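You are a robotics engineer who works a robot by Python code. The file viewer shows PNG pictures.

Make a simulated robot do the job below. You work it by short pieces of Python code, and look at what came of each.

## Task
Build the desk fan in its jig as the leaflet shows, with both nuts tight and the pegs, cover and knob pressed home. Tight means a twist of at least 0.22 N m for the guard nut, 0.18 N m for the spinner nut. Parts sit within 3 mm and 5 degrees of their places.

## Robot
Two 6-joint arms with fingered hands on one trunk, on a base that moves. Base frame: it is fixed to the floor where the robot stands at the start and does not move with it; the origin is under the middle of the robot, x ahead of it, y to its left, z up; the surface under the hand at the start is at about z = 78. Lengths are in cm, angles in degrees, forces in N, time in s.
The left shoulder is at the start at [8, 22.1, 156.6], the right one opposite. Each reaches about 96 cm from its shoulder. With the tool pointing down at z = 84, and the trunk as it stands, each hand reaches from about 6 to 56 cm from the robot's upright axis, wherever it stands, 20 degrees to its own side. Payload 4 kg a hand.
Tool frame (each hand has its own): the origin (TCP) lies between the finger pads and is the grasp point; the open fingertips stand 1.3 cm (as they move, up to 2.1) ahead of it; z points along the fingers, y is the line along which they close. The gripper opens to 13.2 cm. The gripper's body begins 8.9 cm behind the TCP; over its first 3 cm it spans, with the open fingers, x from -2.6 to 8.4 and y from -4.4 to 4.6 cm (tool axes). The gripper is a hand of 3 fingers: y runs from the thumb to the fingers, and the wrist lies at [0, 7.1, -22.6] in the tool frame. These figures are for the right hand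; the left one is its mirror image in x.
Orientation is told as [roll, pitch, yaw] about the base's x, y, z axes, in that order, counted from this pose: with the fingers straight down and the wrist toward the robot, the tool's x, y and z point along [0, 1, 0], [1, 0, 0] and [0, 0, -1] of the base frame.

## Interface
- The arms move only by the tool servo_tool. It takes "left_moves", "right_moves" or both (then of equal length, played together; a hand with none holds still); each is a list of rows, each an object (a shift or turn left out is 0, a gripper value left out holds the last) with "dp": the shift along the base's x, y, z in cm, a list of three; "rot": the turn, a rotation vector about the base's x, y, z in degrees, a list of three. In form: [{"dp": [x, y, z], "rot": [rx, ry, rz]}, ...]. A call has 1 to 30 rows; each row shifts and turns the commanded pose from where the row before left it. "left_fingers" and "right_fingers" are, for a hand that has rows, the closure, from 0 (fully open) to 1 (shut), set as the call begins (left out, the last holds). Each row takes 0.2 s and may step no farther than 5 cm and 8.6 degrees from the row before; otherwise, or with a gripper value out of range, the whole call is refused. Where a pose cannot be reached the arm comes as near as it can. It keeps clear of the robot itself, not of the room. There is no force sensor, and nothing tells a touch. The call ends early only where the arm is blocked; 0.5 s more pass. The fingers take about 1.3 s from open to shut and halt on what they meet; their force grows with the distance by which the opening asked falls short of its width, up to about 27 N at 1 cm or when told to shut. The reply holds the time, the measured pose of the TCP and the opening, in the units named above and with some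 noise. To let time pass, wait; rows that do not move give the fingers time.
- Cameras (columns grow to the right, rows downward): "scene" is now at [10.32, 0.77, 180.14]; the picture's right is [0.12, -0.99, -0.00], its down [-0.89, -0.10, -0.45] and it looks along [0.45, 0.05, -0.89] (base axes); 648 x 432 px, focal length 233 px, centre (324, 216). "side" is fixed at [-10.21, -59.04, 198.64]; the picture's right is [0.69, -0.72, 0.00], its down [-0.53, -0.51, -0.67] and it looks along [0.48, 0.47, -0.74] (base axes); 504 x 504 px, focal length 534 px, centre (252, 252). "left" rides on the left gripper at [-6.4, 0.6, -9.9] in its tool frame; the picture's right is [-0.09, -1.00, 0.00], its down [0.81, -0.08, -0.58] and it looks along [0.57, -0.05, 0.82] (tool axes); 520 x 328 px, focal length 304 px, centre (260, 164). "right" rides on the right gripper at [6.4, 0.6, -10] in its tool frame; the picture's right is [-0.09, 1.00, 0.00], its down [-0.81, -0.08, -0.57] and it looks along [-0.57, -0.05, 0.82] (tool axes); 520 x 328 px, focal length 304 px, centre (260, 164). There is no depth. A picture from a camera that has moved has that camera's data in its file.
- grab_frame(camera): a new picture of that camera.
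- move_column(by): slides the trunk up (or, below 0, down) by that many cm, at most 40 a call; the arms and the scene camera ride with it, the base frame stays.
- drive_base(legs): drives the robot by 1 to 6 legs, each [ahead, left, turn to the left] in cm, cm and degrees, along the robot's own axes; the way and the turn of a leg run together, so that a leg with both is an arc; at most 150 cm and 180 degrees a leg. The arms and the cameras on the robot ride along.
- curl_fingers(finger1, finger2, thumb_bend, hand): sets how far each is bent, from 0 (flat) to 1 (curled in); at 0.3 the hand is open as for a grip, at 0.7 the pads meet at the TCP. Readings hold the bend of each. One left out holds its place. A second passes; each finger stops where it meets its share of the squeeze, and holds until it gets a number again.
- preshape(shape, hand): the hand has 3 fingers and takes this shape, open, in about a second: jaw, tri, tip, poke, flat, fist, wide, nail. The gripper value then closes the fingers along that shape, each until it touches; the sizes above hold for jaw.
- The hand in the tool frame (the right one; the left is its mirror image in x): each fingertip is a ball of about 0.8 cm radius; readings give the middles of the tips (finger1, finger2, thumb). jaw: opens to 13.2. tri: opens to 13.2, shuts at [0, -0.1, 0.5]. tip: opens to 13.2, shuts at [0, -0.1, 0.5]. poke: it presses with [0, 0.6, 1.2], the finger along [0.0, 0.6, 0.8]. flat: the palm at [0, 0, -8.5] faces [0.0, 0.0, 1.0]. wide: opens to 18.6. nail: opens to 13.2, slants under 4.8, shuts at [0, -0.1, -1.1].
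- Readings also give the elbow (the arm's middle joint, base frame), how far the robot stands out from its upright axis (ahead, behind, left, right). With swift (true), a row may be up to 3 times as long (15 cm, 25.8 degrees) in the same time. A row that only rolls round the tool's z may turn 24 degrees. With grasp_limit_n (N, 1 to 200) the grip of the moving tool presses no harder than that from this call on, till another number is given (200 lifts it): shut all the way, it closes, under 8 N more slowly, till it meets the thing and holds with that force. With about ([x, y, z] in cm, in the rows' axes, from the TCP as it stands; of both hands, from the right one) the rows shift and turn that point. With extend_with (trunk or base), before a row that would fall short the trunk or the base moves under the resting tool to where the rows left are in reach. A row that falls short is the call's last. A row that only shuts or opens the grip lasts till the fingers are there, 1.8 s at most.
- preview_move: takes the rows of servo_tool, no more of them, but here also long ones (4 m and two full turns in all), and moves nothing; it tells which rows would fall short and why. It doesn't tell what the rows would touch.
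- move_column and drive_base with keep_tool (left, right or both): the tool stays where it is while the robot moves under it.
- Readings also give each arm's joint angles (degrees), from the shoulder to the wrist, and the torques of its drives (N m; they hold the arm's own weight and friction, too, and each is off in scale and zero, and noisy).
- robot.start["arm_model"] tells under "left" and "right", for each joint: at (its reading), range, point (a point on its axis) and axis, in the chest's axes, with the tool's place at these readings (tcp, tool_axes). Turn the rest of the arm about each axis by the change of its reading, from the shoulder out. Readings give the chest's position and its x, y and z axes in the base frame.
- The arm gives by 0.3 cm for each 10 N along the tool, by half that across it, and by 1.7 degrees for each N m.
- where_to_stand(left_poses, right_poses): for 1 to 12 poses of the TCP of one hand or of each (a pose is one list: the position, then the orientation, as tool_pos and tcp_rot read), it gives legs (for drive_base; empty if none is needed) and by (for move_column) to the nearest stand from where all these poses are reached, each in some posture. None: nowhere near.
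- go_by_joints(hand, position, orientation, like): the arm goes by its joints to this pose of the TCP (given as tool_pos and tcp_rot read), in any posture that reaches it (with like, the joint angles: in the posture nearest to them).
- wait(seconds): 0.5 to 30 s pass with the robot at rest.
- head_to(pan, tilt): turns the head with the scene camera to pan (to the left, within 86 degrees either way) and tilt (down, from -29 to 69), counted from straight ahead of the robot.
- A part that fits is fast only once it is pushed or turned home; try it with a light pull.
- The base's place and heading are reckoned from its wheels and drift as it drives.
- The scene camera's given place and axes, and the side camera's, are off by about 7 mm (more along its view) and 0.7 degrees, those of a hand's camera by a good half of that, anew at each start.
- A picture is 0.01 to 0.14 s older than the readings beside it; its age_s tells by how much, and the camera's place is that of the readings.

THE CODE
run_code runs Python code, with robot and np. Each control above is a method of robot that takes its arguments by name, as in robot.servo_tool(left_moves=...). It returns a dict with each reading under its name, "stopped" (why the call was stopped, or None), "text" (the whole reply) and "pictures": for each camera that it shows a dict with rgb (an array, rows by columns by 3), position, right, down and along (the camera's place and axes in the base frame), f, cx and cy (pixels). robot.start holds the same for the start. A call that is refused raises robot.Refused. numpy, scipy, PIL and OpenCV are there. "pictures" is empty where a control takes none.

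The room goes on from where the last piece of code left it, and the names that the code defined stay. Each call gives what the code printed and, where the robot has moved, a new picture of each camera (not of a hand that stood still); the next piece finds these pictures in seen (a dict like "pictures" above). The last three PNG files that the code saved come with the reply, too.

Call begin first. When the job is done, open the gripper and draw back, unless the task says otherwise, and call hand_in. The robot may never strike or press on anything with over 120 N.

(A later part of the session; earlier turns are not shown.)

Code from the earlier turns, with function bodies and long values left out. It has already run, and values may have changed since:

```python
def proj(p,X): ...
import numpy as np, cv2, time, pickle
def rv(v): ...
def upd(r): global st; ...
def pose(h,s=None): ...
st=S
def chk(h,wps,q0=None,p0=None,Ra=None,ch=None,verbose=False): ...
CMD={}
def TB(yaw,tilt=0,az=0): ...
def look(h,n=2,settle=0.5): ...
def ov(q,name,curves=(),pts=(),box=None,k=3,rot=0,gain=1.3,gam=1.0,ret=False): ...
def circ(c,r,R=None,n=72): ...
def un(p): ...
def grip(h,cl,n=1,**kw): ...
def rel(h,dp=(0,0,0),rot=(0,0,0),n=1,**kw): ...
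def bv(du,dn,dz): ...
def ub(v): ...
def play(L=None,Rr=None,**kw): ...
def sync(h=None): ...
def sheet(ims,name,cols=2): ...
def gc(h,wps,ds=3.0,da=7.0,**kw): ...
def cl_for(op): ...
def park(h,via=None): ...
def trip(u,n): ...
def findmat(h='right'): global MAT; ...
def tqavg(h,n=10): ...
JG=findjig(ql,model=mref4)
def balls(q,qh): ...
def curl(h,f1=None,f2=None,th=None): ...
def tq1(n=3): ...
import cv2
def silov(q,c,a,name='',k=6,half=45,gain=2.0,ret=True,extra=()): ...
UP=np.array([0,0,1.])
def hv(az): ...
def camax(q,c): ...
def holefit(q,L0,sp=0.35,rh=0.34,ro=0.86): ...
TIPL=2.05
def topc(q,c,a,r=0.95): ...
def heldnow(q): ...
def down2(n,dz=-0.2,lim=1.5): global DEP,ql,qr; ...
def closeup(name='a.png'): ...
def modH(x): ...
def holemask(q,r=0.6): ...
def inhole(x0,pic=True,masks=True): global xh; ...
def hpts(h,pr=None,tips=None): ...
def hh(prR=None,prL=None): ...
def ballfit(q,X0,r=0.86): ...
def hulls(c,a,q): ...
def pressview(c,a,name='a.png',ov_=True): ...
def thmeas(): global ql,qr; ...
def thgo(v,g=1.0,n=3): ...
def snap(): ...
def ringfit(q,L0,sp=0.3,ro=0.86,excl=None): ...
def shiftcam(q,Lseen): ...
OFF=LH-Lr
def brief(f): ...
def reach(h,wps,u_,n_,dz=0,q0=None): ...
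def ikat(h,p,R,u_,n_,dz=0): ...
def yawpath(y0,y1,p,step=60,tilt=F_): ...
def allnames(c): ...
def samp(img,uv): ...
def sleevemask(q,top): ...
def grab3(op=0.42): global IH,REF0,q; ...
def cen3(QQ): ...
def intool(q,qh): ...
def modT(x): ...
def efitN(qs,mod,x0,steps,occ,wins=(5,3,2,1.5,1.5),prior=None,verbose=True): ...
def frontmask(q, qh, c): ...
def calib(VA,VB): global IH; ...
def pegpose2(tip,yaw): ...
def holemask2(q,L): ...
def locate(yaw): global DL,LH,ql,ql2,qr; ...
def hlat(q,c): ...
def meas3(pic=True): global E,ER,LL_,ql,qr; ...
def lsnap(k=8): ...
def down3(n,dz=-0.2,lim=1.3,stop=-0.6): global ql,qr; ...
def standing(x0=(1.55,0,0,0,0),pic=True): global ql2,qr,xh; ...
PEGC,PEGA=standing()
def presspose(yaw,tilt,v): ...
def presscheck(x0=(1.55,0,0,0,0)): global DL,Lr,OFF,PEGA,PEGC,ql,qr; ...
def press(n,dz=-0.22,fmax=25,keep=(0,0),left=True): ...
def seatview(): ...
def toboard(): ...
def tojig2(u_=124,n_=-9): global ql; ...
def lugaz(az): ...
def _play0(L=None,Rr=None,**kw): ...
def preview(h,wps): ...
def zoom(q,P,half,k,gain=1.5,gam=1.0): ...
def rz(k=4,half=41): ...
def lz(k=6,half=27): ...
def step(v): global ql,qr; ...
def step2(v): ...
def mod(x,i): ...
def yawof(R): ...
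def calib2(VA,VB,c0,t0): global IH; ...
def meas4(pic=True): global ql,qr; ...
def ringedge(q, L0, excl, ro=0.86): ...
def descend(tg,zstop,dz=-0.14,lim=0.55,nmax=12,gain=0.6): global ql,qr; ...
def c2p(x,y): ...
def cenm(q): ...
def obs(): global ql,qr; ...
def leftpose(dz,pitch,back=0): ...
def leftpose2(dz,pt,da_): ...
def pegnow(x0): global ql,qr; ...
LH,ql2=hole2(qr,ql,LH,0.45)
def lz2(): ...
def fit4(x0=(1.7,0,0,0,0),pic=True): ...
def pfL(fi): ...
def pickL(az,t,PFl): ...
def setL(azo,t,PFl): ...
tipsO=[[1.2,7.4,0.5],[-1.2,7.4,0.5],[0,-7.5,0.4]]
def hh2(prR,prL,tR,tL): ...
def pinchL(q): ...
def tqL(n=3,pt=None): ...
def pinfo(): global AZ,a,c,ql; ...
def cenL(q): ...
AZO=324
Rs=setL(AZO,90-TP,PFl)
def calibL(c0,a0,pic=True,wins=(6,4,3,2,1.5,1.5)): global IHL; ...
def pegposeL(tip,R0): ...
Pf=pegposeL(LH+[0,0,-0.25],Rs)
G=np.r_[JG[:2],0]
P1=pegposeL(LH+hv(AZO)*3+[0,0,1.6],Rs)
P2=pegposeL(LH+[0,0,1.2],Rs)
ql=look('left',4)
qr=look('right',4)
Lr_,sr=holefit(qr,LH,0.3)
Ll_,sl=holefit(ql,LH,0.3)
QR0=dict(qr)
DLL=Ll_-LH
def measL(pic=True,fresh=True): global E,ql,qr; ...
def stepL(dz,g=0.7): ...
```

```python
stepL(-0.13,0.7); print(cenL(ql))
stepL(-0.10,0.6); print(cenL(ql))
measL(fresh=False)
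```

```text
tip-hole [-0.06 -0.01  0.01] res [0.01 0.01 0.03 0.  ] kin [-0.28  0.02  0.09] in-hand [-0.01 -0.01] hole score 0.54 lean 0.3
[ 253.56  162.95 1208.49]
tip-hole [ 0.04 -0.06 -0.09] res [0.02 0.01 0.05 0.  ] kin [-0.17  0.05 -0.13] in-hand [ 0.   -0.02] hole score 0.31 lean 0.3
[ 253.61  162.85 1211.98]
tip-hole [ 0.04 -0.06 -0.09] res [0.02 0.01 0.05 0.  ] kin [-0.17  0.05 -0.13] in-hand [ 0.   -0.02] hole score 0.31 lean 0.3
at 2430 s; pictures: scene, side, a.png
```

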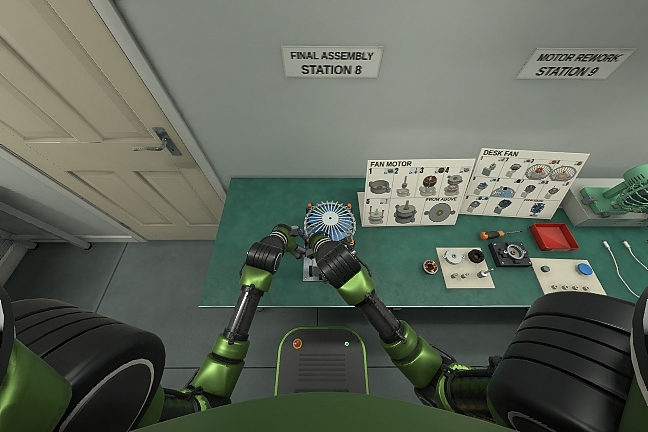

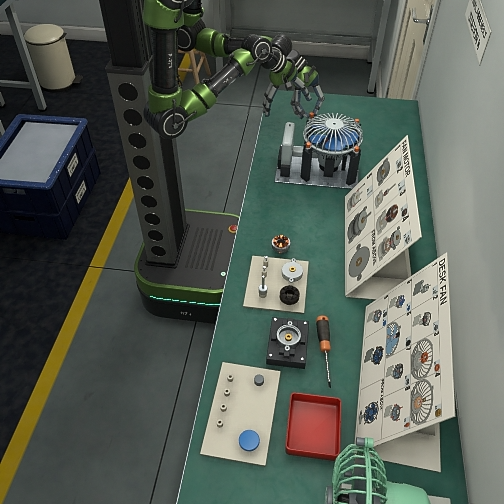

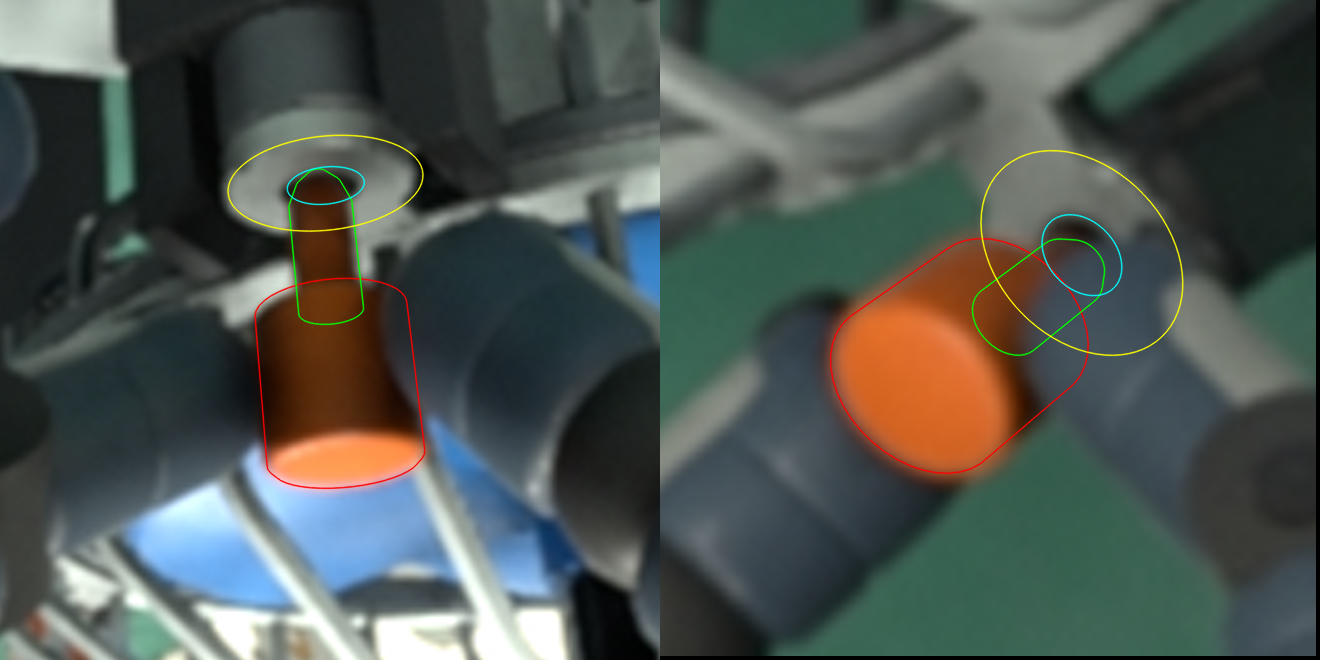

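```python
tl=np.array(ql['tips'])
for y,tt in ((205,10),(210,8),(210,2)):
    for z in (4.4,3.0):
        P=presspose(y,tt,(-0.1,0.05,z)); print(y,tt,z,hh2(P,None,tipsO,tl),chk('right',[P])[:2],[un(P[0]+P[1]@t) for t in np.array(tipsO[:2])])
```

```text
205 10 4.4 (np.float64(1.7), (np.int64(9), np.int64(5))) (np.float64(0.0), np.float64(11.3)) [array([109.54,  22.72,  94.  ]), array([111.71,  21.71,  94.  ])]
205 10 3.0 (np.float64(0.8), (np.int64(9), np.int64(4))) (np.float64(0.0), np.float64(11.6)) [array([109.54,  22.72,  92.6 ]), array([111.71,  21.71,  92.6 ])]
210 8 4.4 (np.float64(1.8), (np.int64(9), np.int64(5))) (np.float64(0.0), np.float64(2.7)) [array([108.41,  23.33,  94.51]), array([110.49,  22.13,  94.51])]
210 8 3.0 (np.float64(0.8), (np.int64(9), np.int64(4))) (np.float64(0.0), np.float64(3.1)) [array([108.41,  23.33,  93.11]), array([110.49,  22.13,  93.11])]
210 2 4.4 (np.float64(2.0), (np.int64(9), np.int64(5))) (np.float64(0.0), np.float64(1.0)) [array([108.34,  23.21,  96.06]), array([110.42,  22.01,  96.06])]
210 2 3.0 (np.float64(0.9), (np.int64(9), np.int64(4))) (np.float64(0.0), np.float64(1.3)) [array([108.34,  23.21,  94.66]), array([110.42,  22.01,  94.66])]
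at 2430 s; pictures: none, as the robot has not moved
```

```python
gc('right',[presspose(205,10,(-0.3,-0.4,6.5)),presspose(205,10,(-0.1,0.05,4.5))],ds=0.8,da=3)
upd(robot.wait(seconds=0.5))
def seeboth(pic=True,x0=None):
    # peg from both cameras, with the left one as reference; right thumb relative to the hole
    global ql,qr,OFF,PEGC,PEGA,THR
    ql=look('left',3); qr=look('right',3)
    Ll,sl=ringfit(ql,LH+DLL,sp=0.15)
    if sl<0.05: Ll=LH+DLL
    ql_=dict(ql); ql_['position']=np.asarray(ql['position'])-(Ll-LH); ql_['tp']=ql['tp']-(Ll-LH)
    ax_=camax(qr,LH+[0,0,1.5])
    def mod(x,i):
        c,a=modH(x)
        return (c+ax_[0]*x[5]+ax_[1]*x[6],a) if i else (c,a)
    cw=LH+[0,0,1.8]
    occ=[frontmask(ql_,ql_,cw)&frontmask(ql_,qr,cw)&holemask2(ql_,LH),frontmask(qr,ql_,cw)&frontmask(qr,qr,cw)&holemask(qr,0.42)]
    x=efitN([ql_,qr],mod,np.r_[XS if x0 is None else x0],[0.1,0.06,0.06,0.05,0.05,0.1,0.1],occ,wins=(6,4,2.5,2,1.5),prior=[0,0,0,5,5,2,2],verbose=False)
    c,a=mod(x,0); cr,_=mod(x,1); OFF=c-cr; PEGC,PEGA=c,a; XS[:3]=x[:3]
    THR=qr['tp']+qr['tR']@qr['tips'][2]+OFF-LH
    print('lean %.1f'%np.degrees(np.arccos(-a[2])),'tip',ub(c+TIPL*a-LH),'top',ub(c-0.7*a-LH),'thumb',ub(THR),'OFF',ub(OFF),'ring %.2f'%sl)
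    q2=dict(qr); q2['tp']=qr['tp']+OFF
    im=[silov(ql_,c-0.4*a*0,a,half=82,k=4,gain=1.6,extra=[circ(LH,0.86)]+balls(ql_,q2)[2:]),silov(qr,cr,a,half=55,k=6,gain=1.6,extra=[circ(LH-OFF,0.86)]+balls(qr,qr)[2:])]
    if pic: sheet(im,'a.png',2)
    return im
XS=np.array([2.1,0,0,0,0,0,0.])
seeboth(); print(cenL(ql))
```

```text
lean 0.2 tip [-0.01  0.01 -0.17] top [-0.    0.01  2.58] thumb [-0.1  -0.11  4.31] OFF [ 0.05 -0.04  0.02] ring 0.16
[ 253.57  162.26 1191.89]
at 2433 s; pictures: scene, right, side, a.png
```

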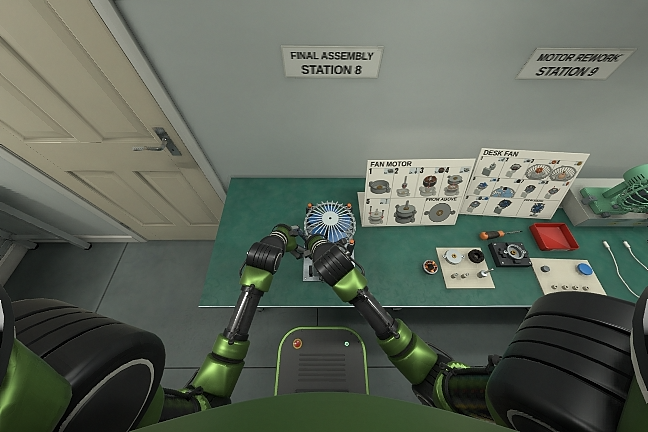

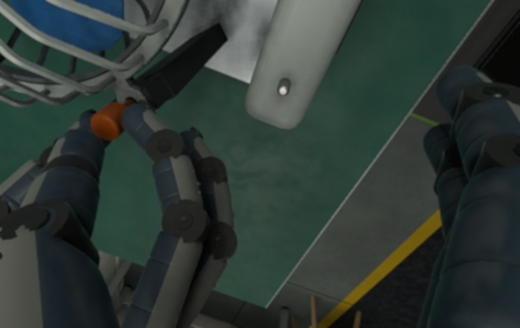

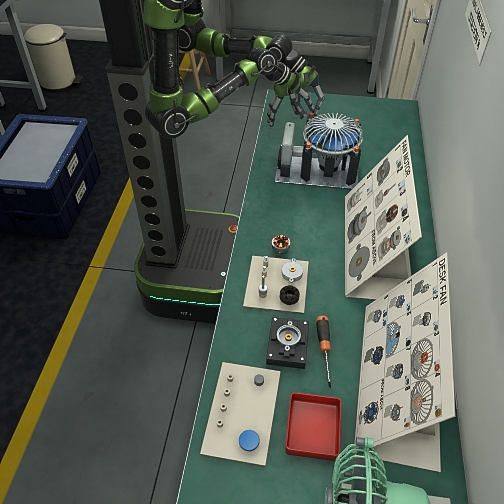

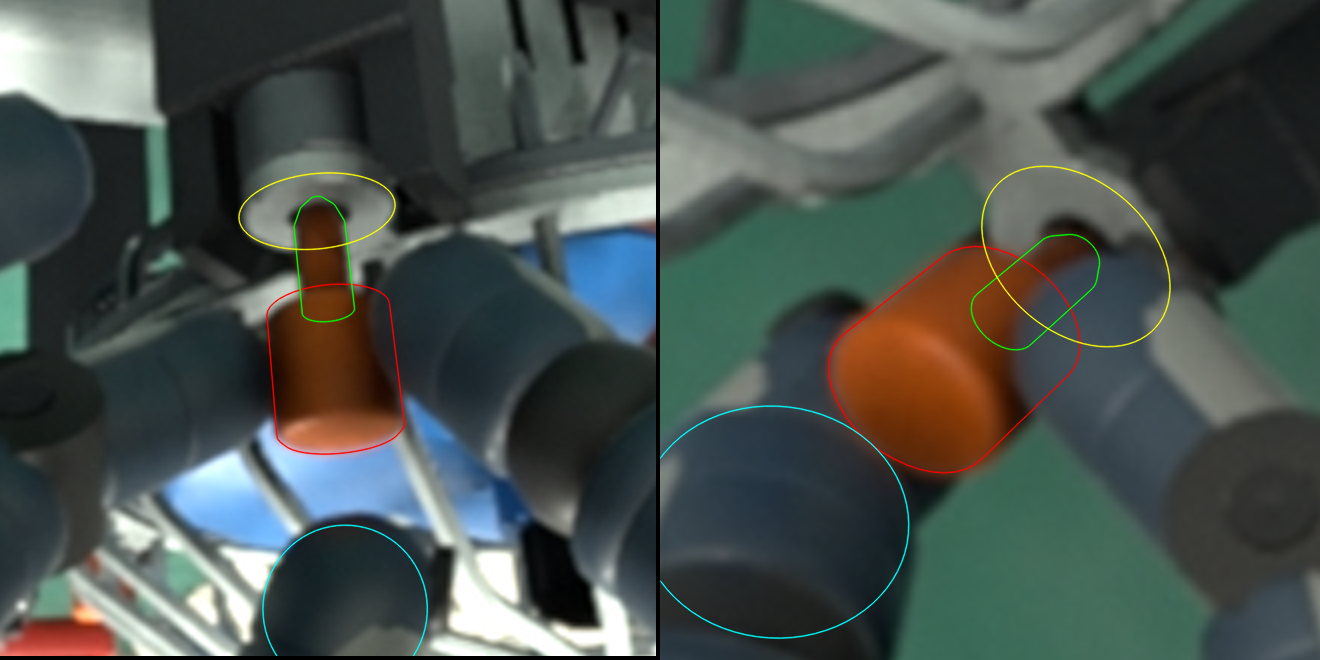

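```python
rel('right',dp=bv(0,0,3.6)-THR,n=4); upd(robot.wait(seconds=0.5))
A=seeboth(False); print(cenL(ql))
t0=tqavg('right',4)
rel('left',dp=bv(-0.02,0.03,-0.13),n=2); upd(robot.wait(seconds=0.5))
A+=seeboth(False); print(cenL(ql))
sheet(A,'a.png',2)
```

```text
lean 1.3 tip [-0.    0.01 -0.19] top [-0.06  0.03  2.56] thumb [-0.13  0.05  3.75] OFF [ 0.02 -0.06 -0.02] ring 0.16
[ 253.21  160.95 1128.08]
lean 2.2 tip [ 0.    0.01 -0.33] top [-0.09 -0.04  2.42] thumb [-0.13  0.02  3.74] OFF [ 0.02 -0.09 -0.03] ring 0.15
[ 253.77  162.69 1128.72]
at 2440 s; pictures: scene, right, side, a.png
```

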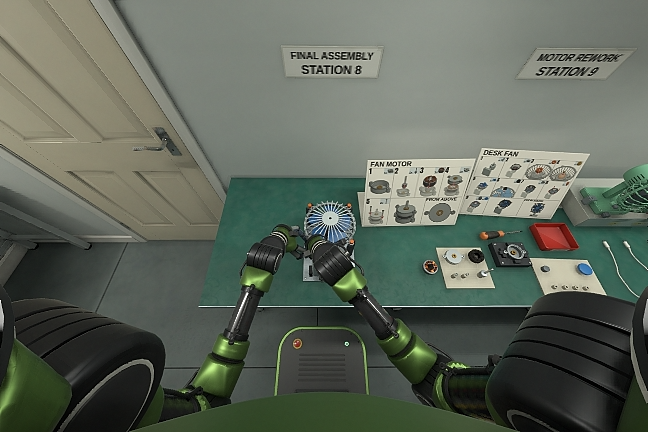

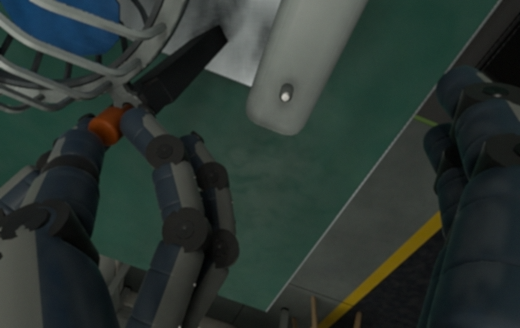

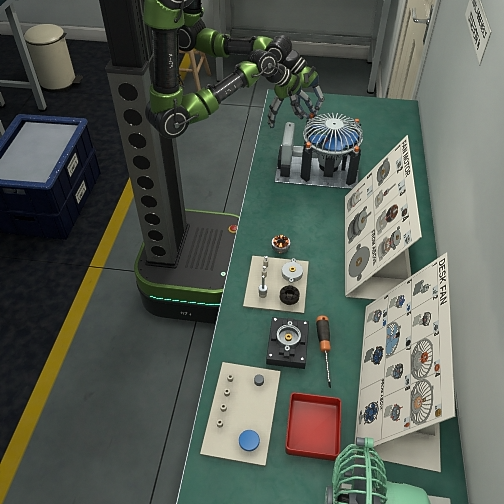

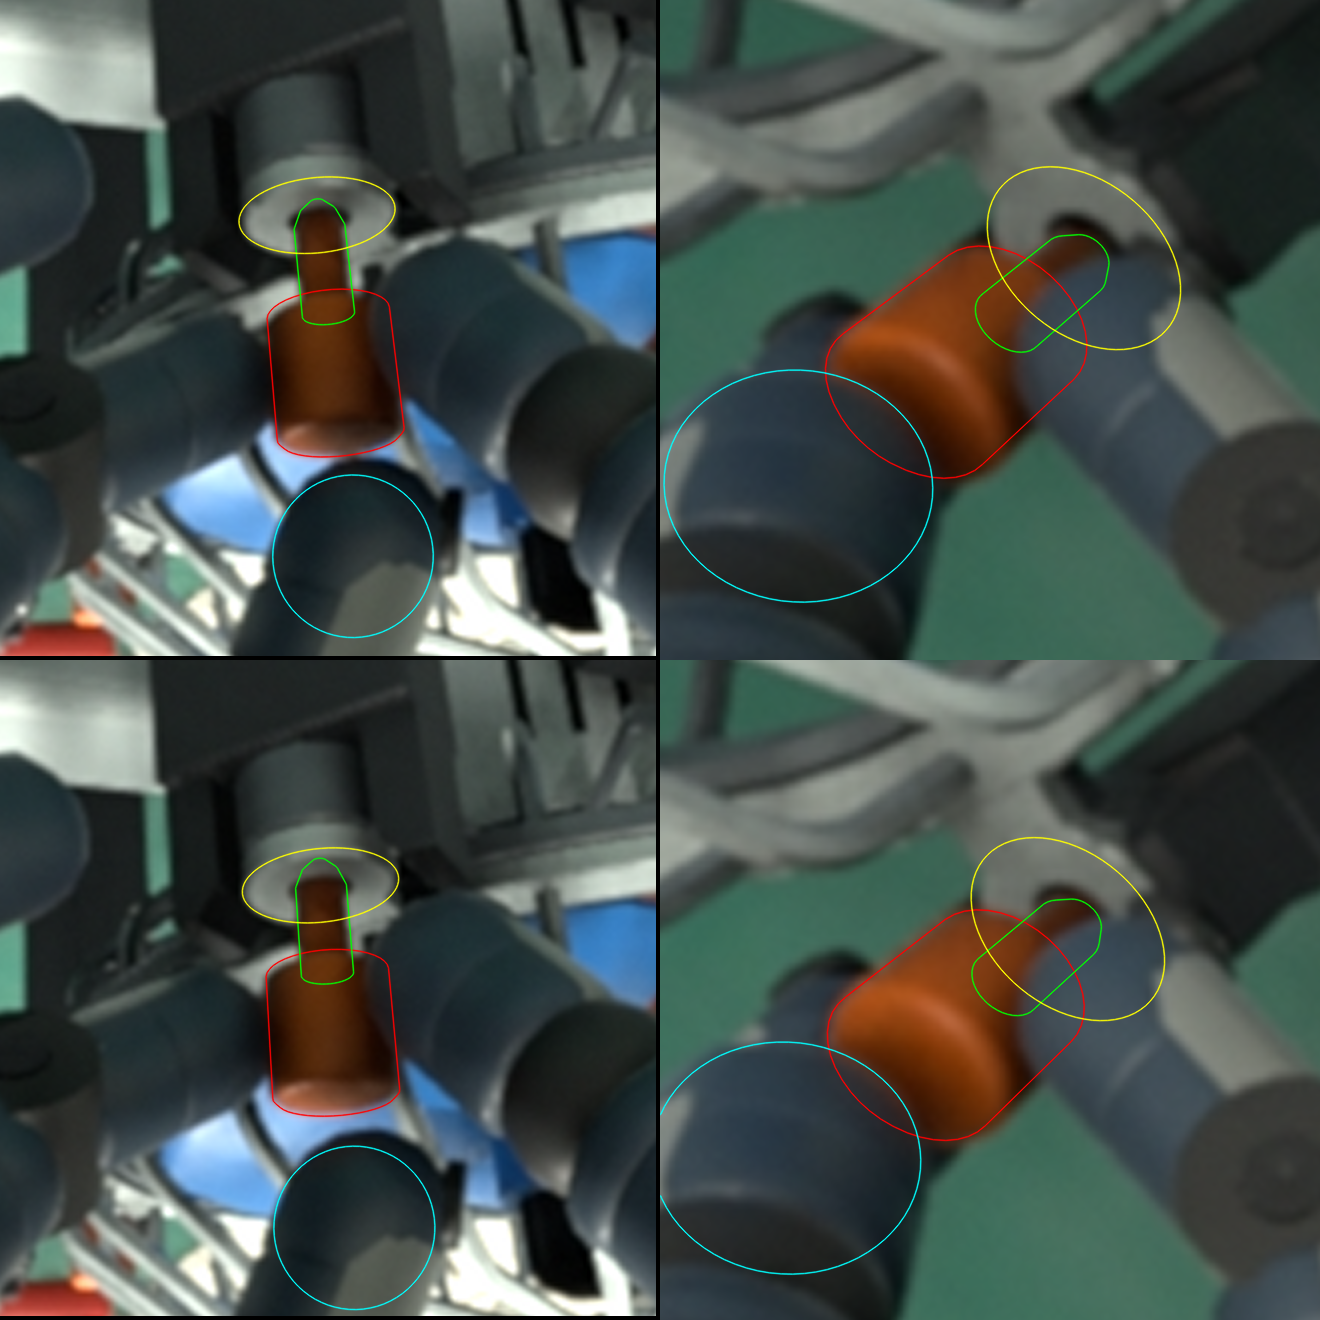

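```python
A=[]
def thstep(dz,tg=(-0.03,-0.05),g=0.5):
    global A
    d=(bv(tg[0],tg[1],0)-THR)*g; d[2]=dz
    rel('right',dp=d,n=2); f=tq1(4); print('F',f[:3]); A+=seeboth(False); print(cenL(ql)); return f
for dz in (-0.33,-0.17,-0.15):
    f=thstep(dz)
    if f[2]<-2.2: break
sheet([cv2.resize(np.asarray(a_),(440,440)) for a_ in A[0::2]+A[1::2]],'a.png',len(A)//2)
```

```text
F [-0.3 -0.1 -0.5]
lean 2.0 tip [-0.    0.01 -0.23] top [-0.08 -0.04  2.51] thumb [-0.02 -0.09  3.38] OFF [ 0.04 -0.04  0.01] ring 0.15
[ 253.52  161.37 1066.83]
F [-0.7  0.  -1.9]
lean 1.6 tip [ 0.    0.01 -0.31] top [-0.05 -0.05  2.44] thumb [ 0.1  -0.05  3.24] OFF [ 0.   -0.01 -0.  ] ring 0.15
[ 253.42  159.63 1000.2 ]
F [-0.9  0.3 -2.5]
lean 2.8 tip [ 0.01  0.02 -0.38] top [-0.11 -0.06  2.37] thumb [0.05 0.01 3.11] OFF [0.02 0.01 0.02] ring 0.14
[253.04 159.1  999.32]
at 2452 s; pictures: scene, right, side, a.png
```

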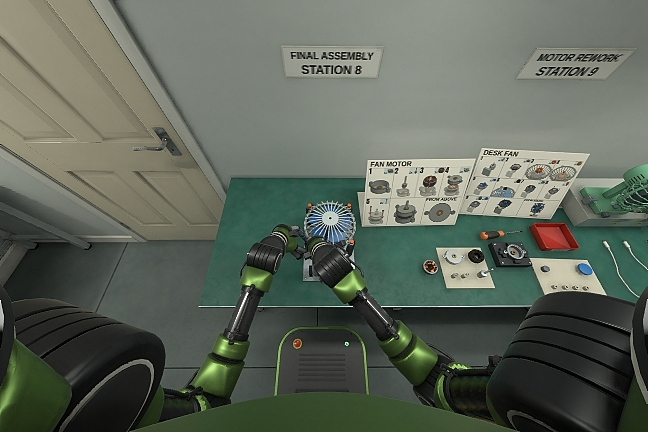

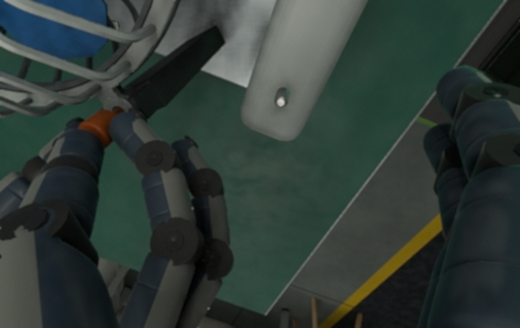

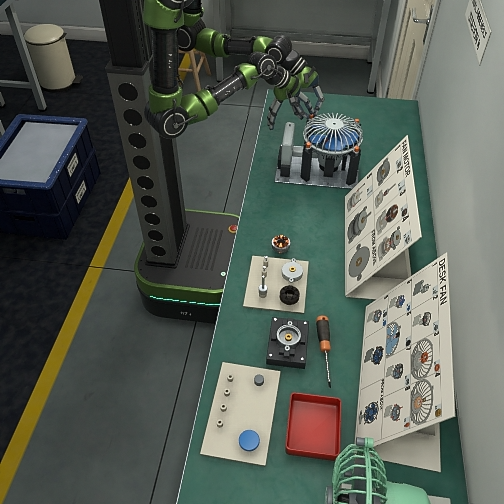

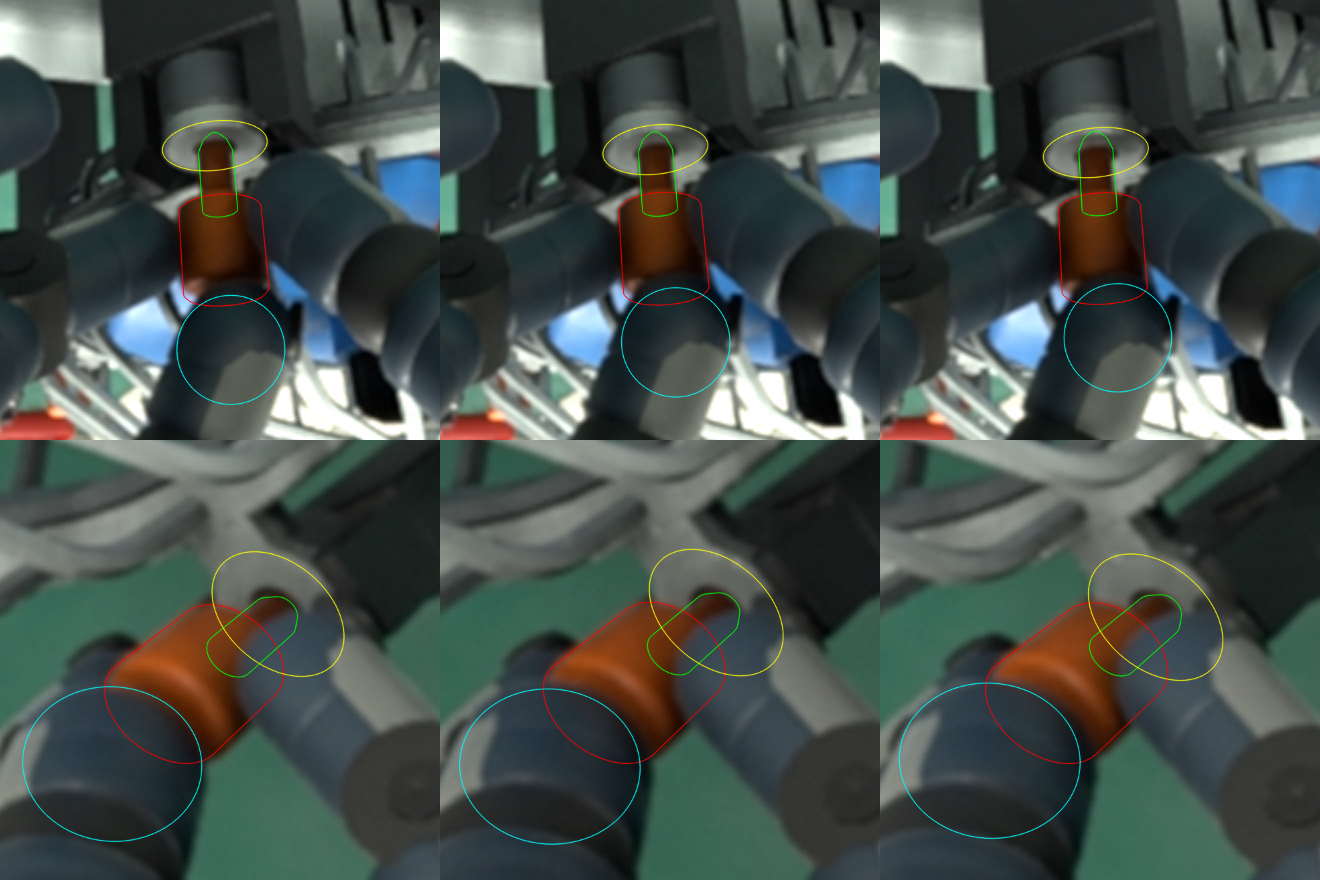

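```python
A=[]
for i in range(2):
    d=(bv(-0.02,-0.02,0)-THR)*0.3; d[2]=-0.17
    play(L=[{'dp':[0,0,-0.08],'rot':[0,0,0]}]*2,Rr=[{'dp':(d/2).tolist(),'rot':[0,0,0]}]*2)
    f=tq1(4); print('F',f[:3]); A+=seeboth(False); print(cenL(ql))
sheet([cv2.resize(np.asarray(a_),(500,500)) for a_ in A[0::2]+A[1::2]],'a.png',len(A)//2)
```

```text
F [-1.3  0.3 -2.8]
lean 3.2 tip [ 0.02  0.01 -0.63] top [-0.14  0.02  2.12] thumb [-0.14 -0.03  2.88] OFF [ 0.06 -0.02  0.04] ring 0.11
[254.57 158.39 987.53]
F [-2.6  0.9 -2.6]
lean 3.8 tip [ 0.02 -0.01 -0.75] top [-0.1   0.12  1.99] thumb [-0.13  0.04  2.67] OFF [ 0.04 -0.03  0.01] ring 0.12
[252.92 158.77 934.32]
at 2460 s; pictures: scene, right, side, a.png
```

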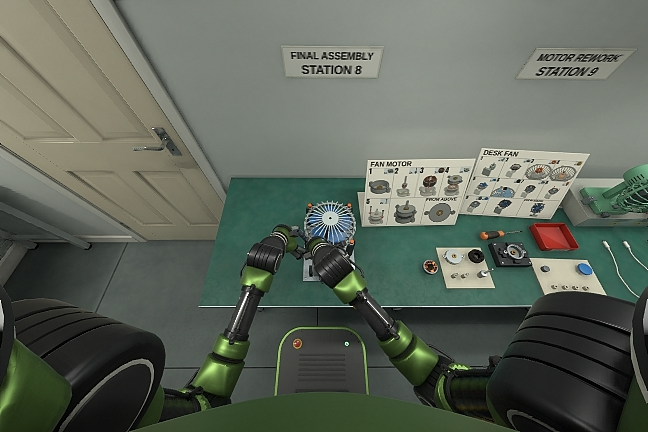

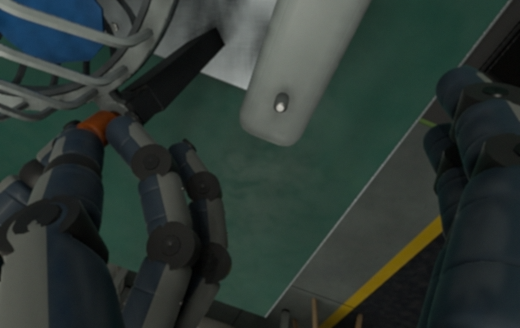

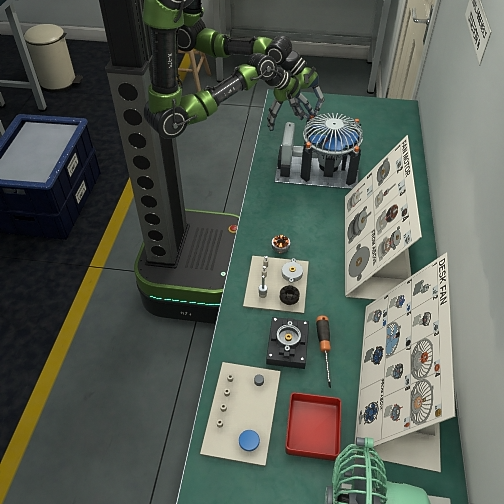

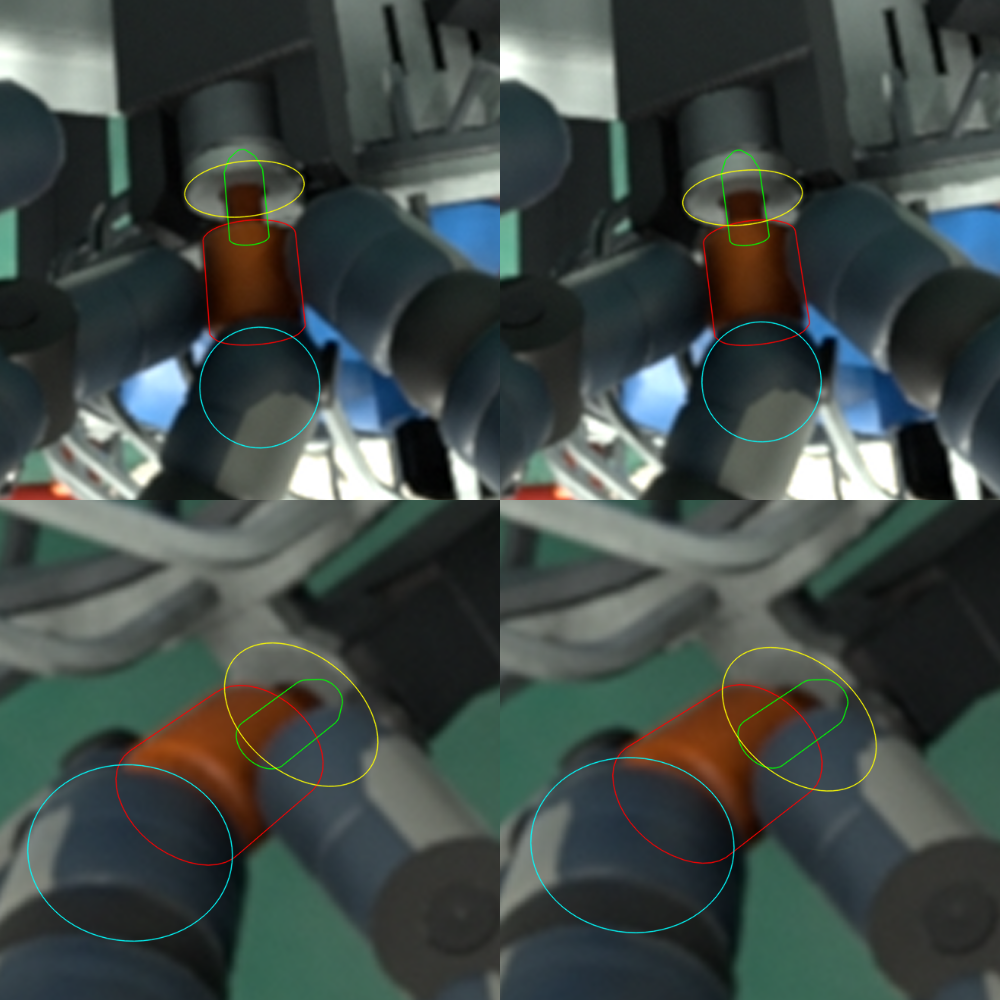

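```python
curl('left',None,0.645,0.648)
rel('left',dp=hv(AZO)*2.0+[0,0,0.3],n=4); rel('left',dp=hv(AZO)*2.5+[0,0,0.5],n=3)
ql=look('left',2); DL=DLL.copy()
press(9,dz=-0.22,fmax=12.5,keep=(-0.03,-0.03))
```

```text
curl [[-1.13, 3.34, 0.5], [1.18, 1.69, 0.45], [-0.06, -1.84, 0.43]] [0.55, 0.64, 0.64]
[ 0.04 -0.1   2.64] F [-1.3  0.2 -3.4] [-0.02, -7.53, 0.36] cerr [-0.03 -0.28 -0.11]
[-0.04  0.19  2.53] F [-0.5 -0.7 -4.5] [0.04, -7.56, 0.39] cerr [-0.02 -0.04  0.06]
[-0.02 -0.07  2.52] F [-1.5 -0.2 -6.4] [0.04, -7.47, 0.39] cerr [ 0.02 -0.12  0.22]
[-0.01 -0.08  1.99] F [ 0.6 -0.4 -3.8] [-0.04, -7.51, 0.47] cerr [-0.09 -0.21 -0.02]
[-0.01 -0.13  1.78] F [-2.2  0.4 -3.5] [-0.06, -7.49, 0.43] cerr [-0.03 -0.22  0.1 ]
[ 0.03 -0.08  1.77] F [-0.5 -0.4 -6.2] [-0.06, -7.49, 0.43] cerr [ 0.05 -0.13  0.16]
[ 0.03 -0.15  1.74] F [-0.4 -0.3 -8. ] [-0.06, -7.49, 0.43] cerr [ 0.1  -0.27  0.3 ]
[-0.12  0.07  1.66] F [ -0.8  -1.3 -10.1] [0.03, -7.5, 0.52] cerr [-0.05 -0.17  0.54]
[0.02 0.05 1.62] F [ -1.2  -1.3 -12.3] [0.0, -7.62, 0.43] cerr [-0.01 -0.22  0.55]
at 2496 s; pictures: scene, right, left, side, b.png
```

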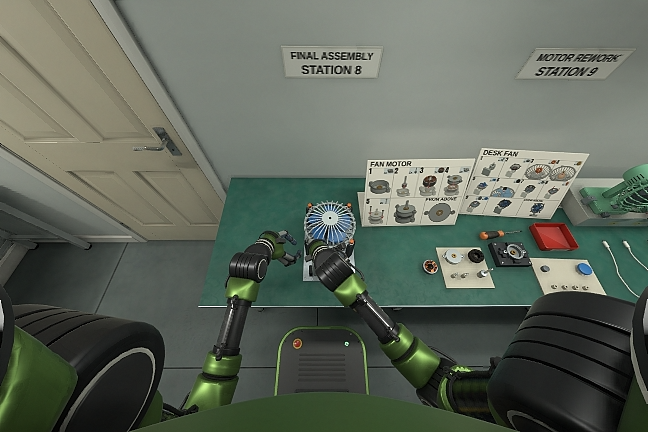

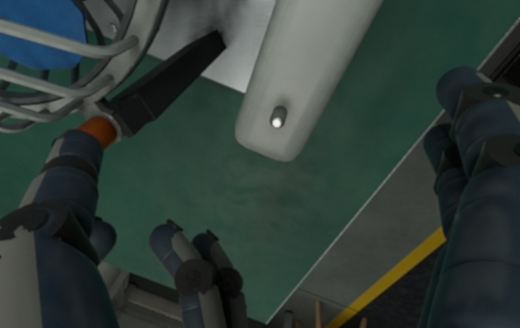

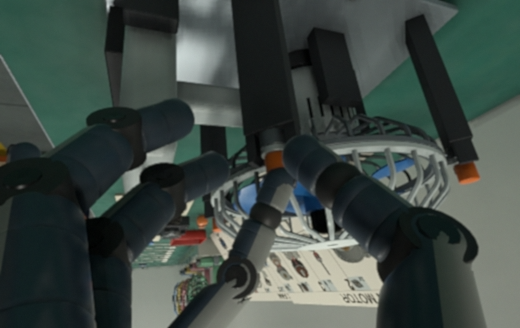

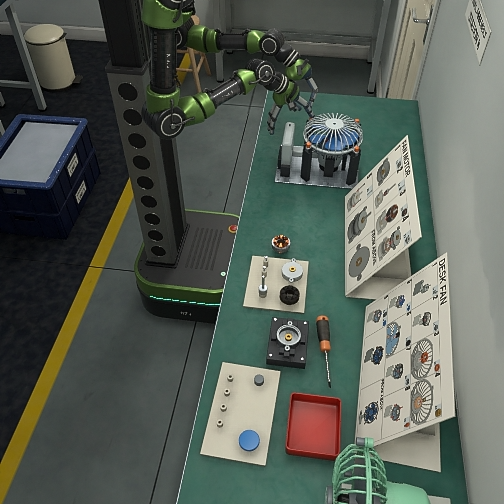

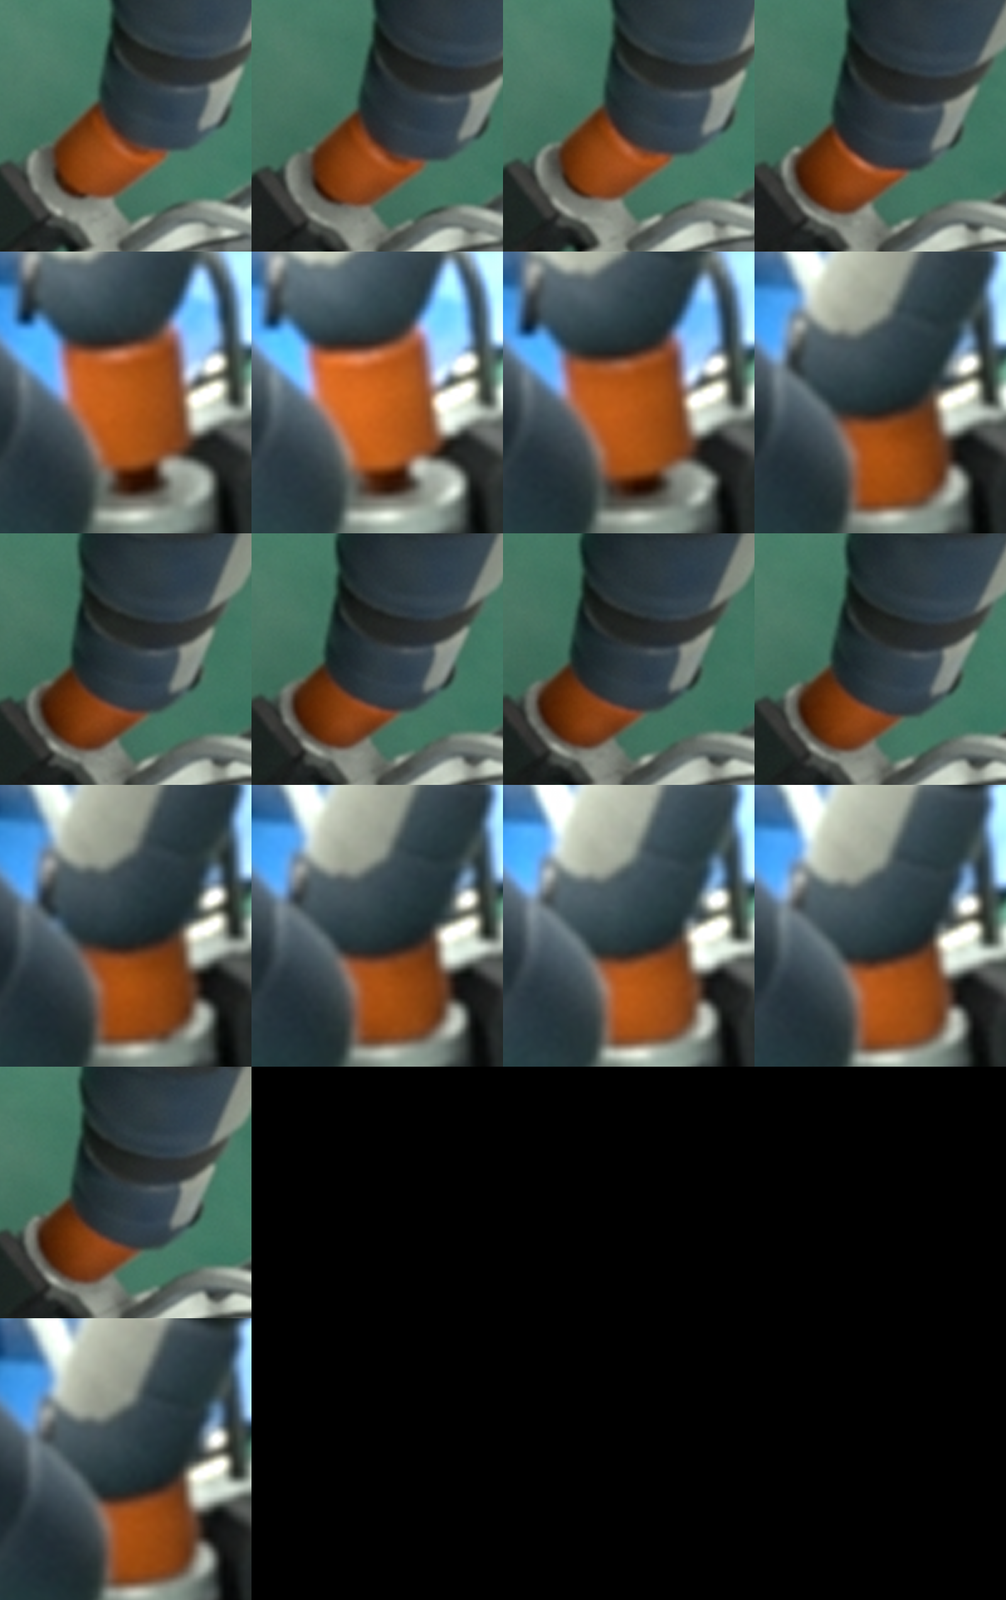

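```python
rel('right',dp=[0,0,0.8],n=3); rel('right',dp=[0,0,3.5],n=4)
grip('left',cl_for(7.0),5,grasp_limit_n=200)
qr=look('right',8); ql=look('left',8)
ST=np.r_[JG[:2],92.7]+bv(3.4,-14.95,0); print(un(ST))
sheet([zoom(ql,LH+[0,0,0.7],40,8,1.5),zoom(qr,LH+[0,0,0.7],40,8,1.5),zoom(qr,ST-[0,0,0.4],27,12,1.3),zoom(ql,ST-[0,0,0.4],27,12,1.5)],'a.png',2)
```

```text
grip 0.47 open 6.94 [[-1.24, 4.24, 0.54], [1.23, 4.2, 0.47], [0.05, -4.42, 0.41]] [0.49, 0.49, 0.49]
[112.54  28.31  92.7 ]
at 2501 s; pictures: scene, right, left, side, a.png
```

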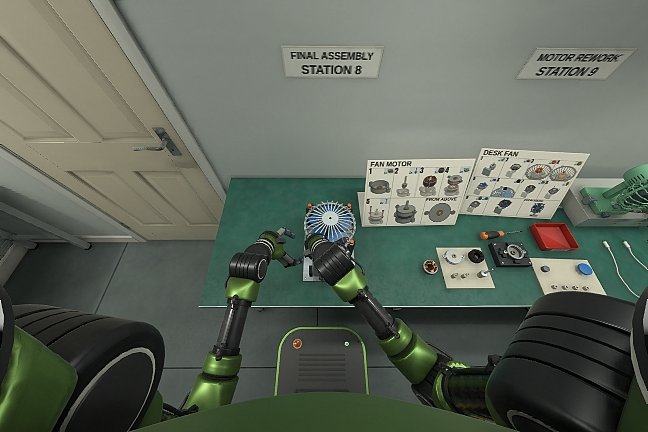

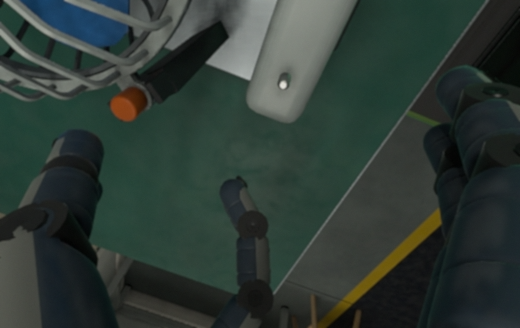

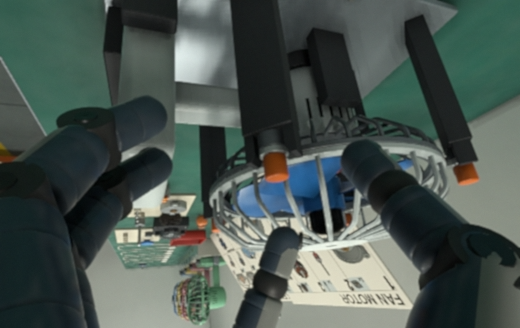

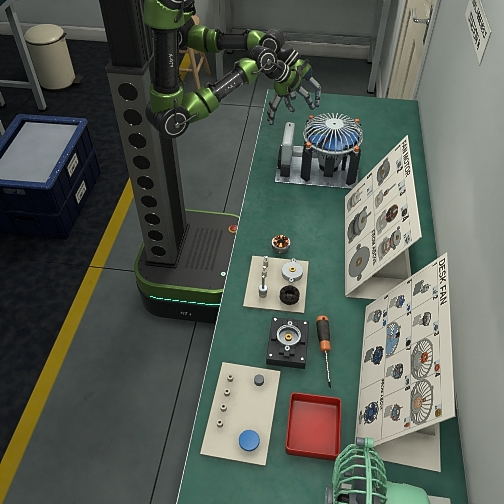

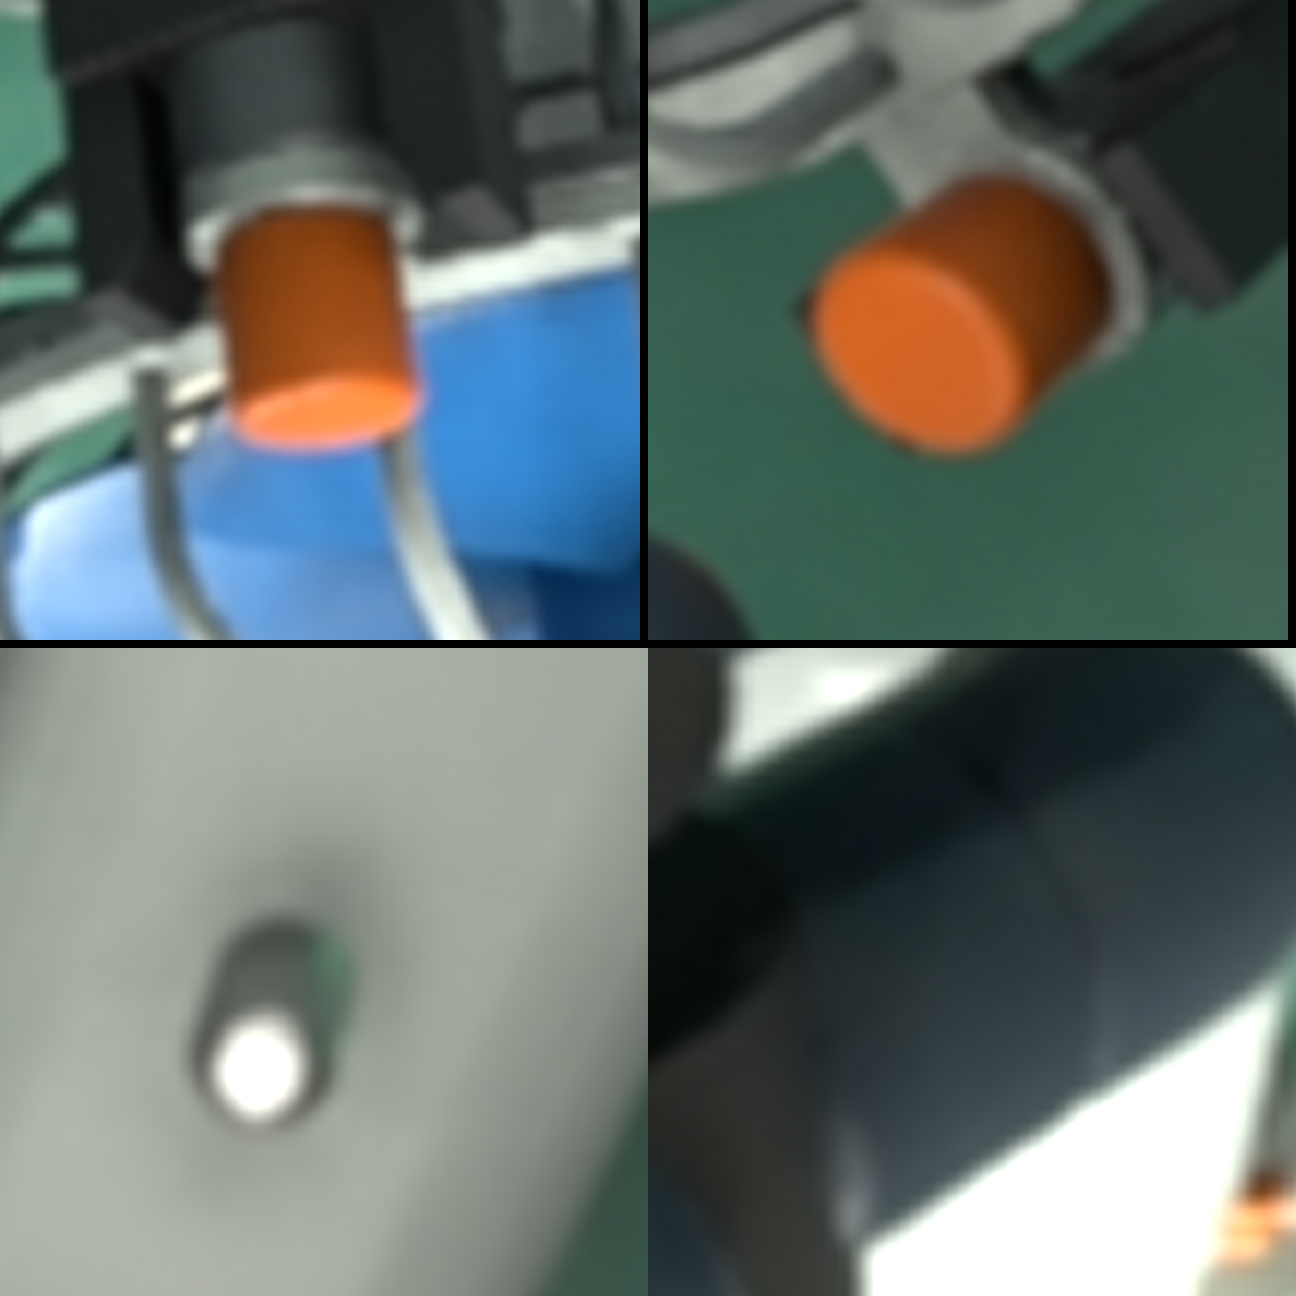

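```python
rel('left',dp=hv(AZO)*3+[0,0,2],n=3)
upd(robot.move_column(by=11)); upd(robot.wait(seconds=0.5)); sync()
print(st['chest position'],un(pose('left')[0]),un(pose('right')[0]))
grip('right',cl_for(7.0),4)
pL,RL_=CMD['left']; pR,RR_=CMD['right']
park('left',[(pL+bv(4,0,3),RL_)])
park('right',[(pR+[0,0,3],TB(165))])
grip('right',0.0,5); grip('left',0.0,5)
trip(34,-12)
q=findmat()
```

```text
[83.83, 73.9, 158.36] [124.04  30.86 107.41] [113.78  28.5  107.4 ]
grip 0.47 open 7.0 [[1.21, 4.31, 0.54], [-1.21, 4.2, 0.58], [0.04, -4.39, 0.37]] [0.49, 0.49, 0.49]
grip 0.0 open 13.04 [[1.16, 7.38, 0.47], [-1.18, 7.3, 0.49], [0.0, -7.48, 0.39]] [0.3, 0.3, 0.31]
grip 0.0 open 13.09 [[-1.18, 7.36, 0.48], [1.17, 7.44, 0.43], [0.0, -7.47, 0.38]] [0.3, 0.3, 0.31]
base u,n [ 37.26 -12.15] -53.2
n [162] mad 0.16 mat [14.54 28.03 78.99] 34.55
at 2524 s; pictures: scene, right, left, side
```

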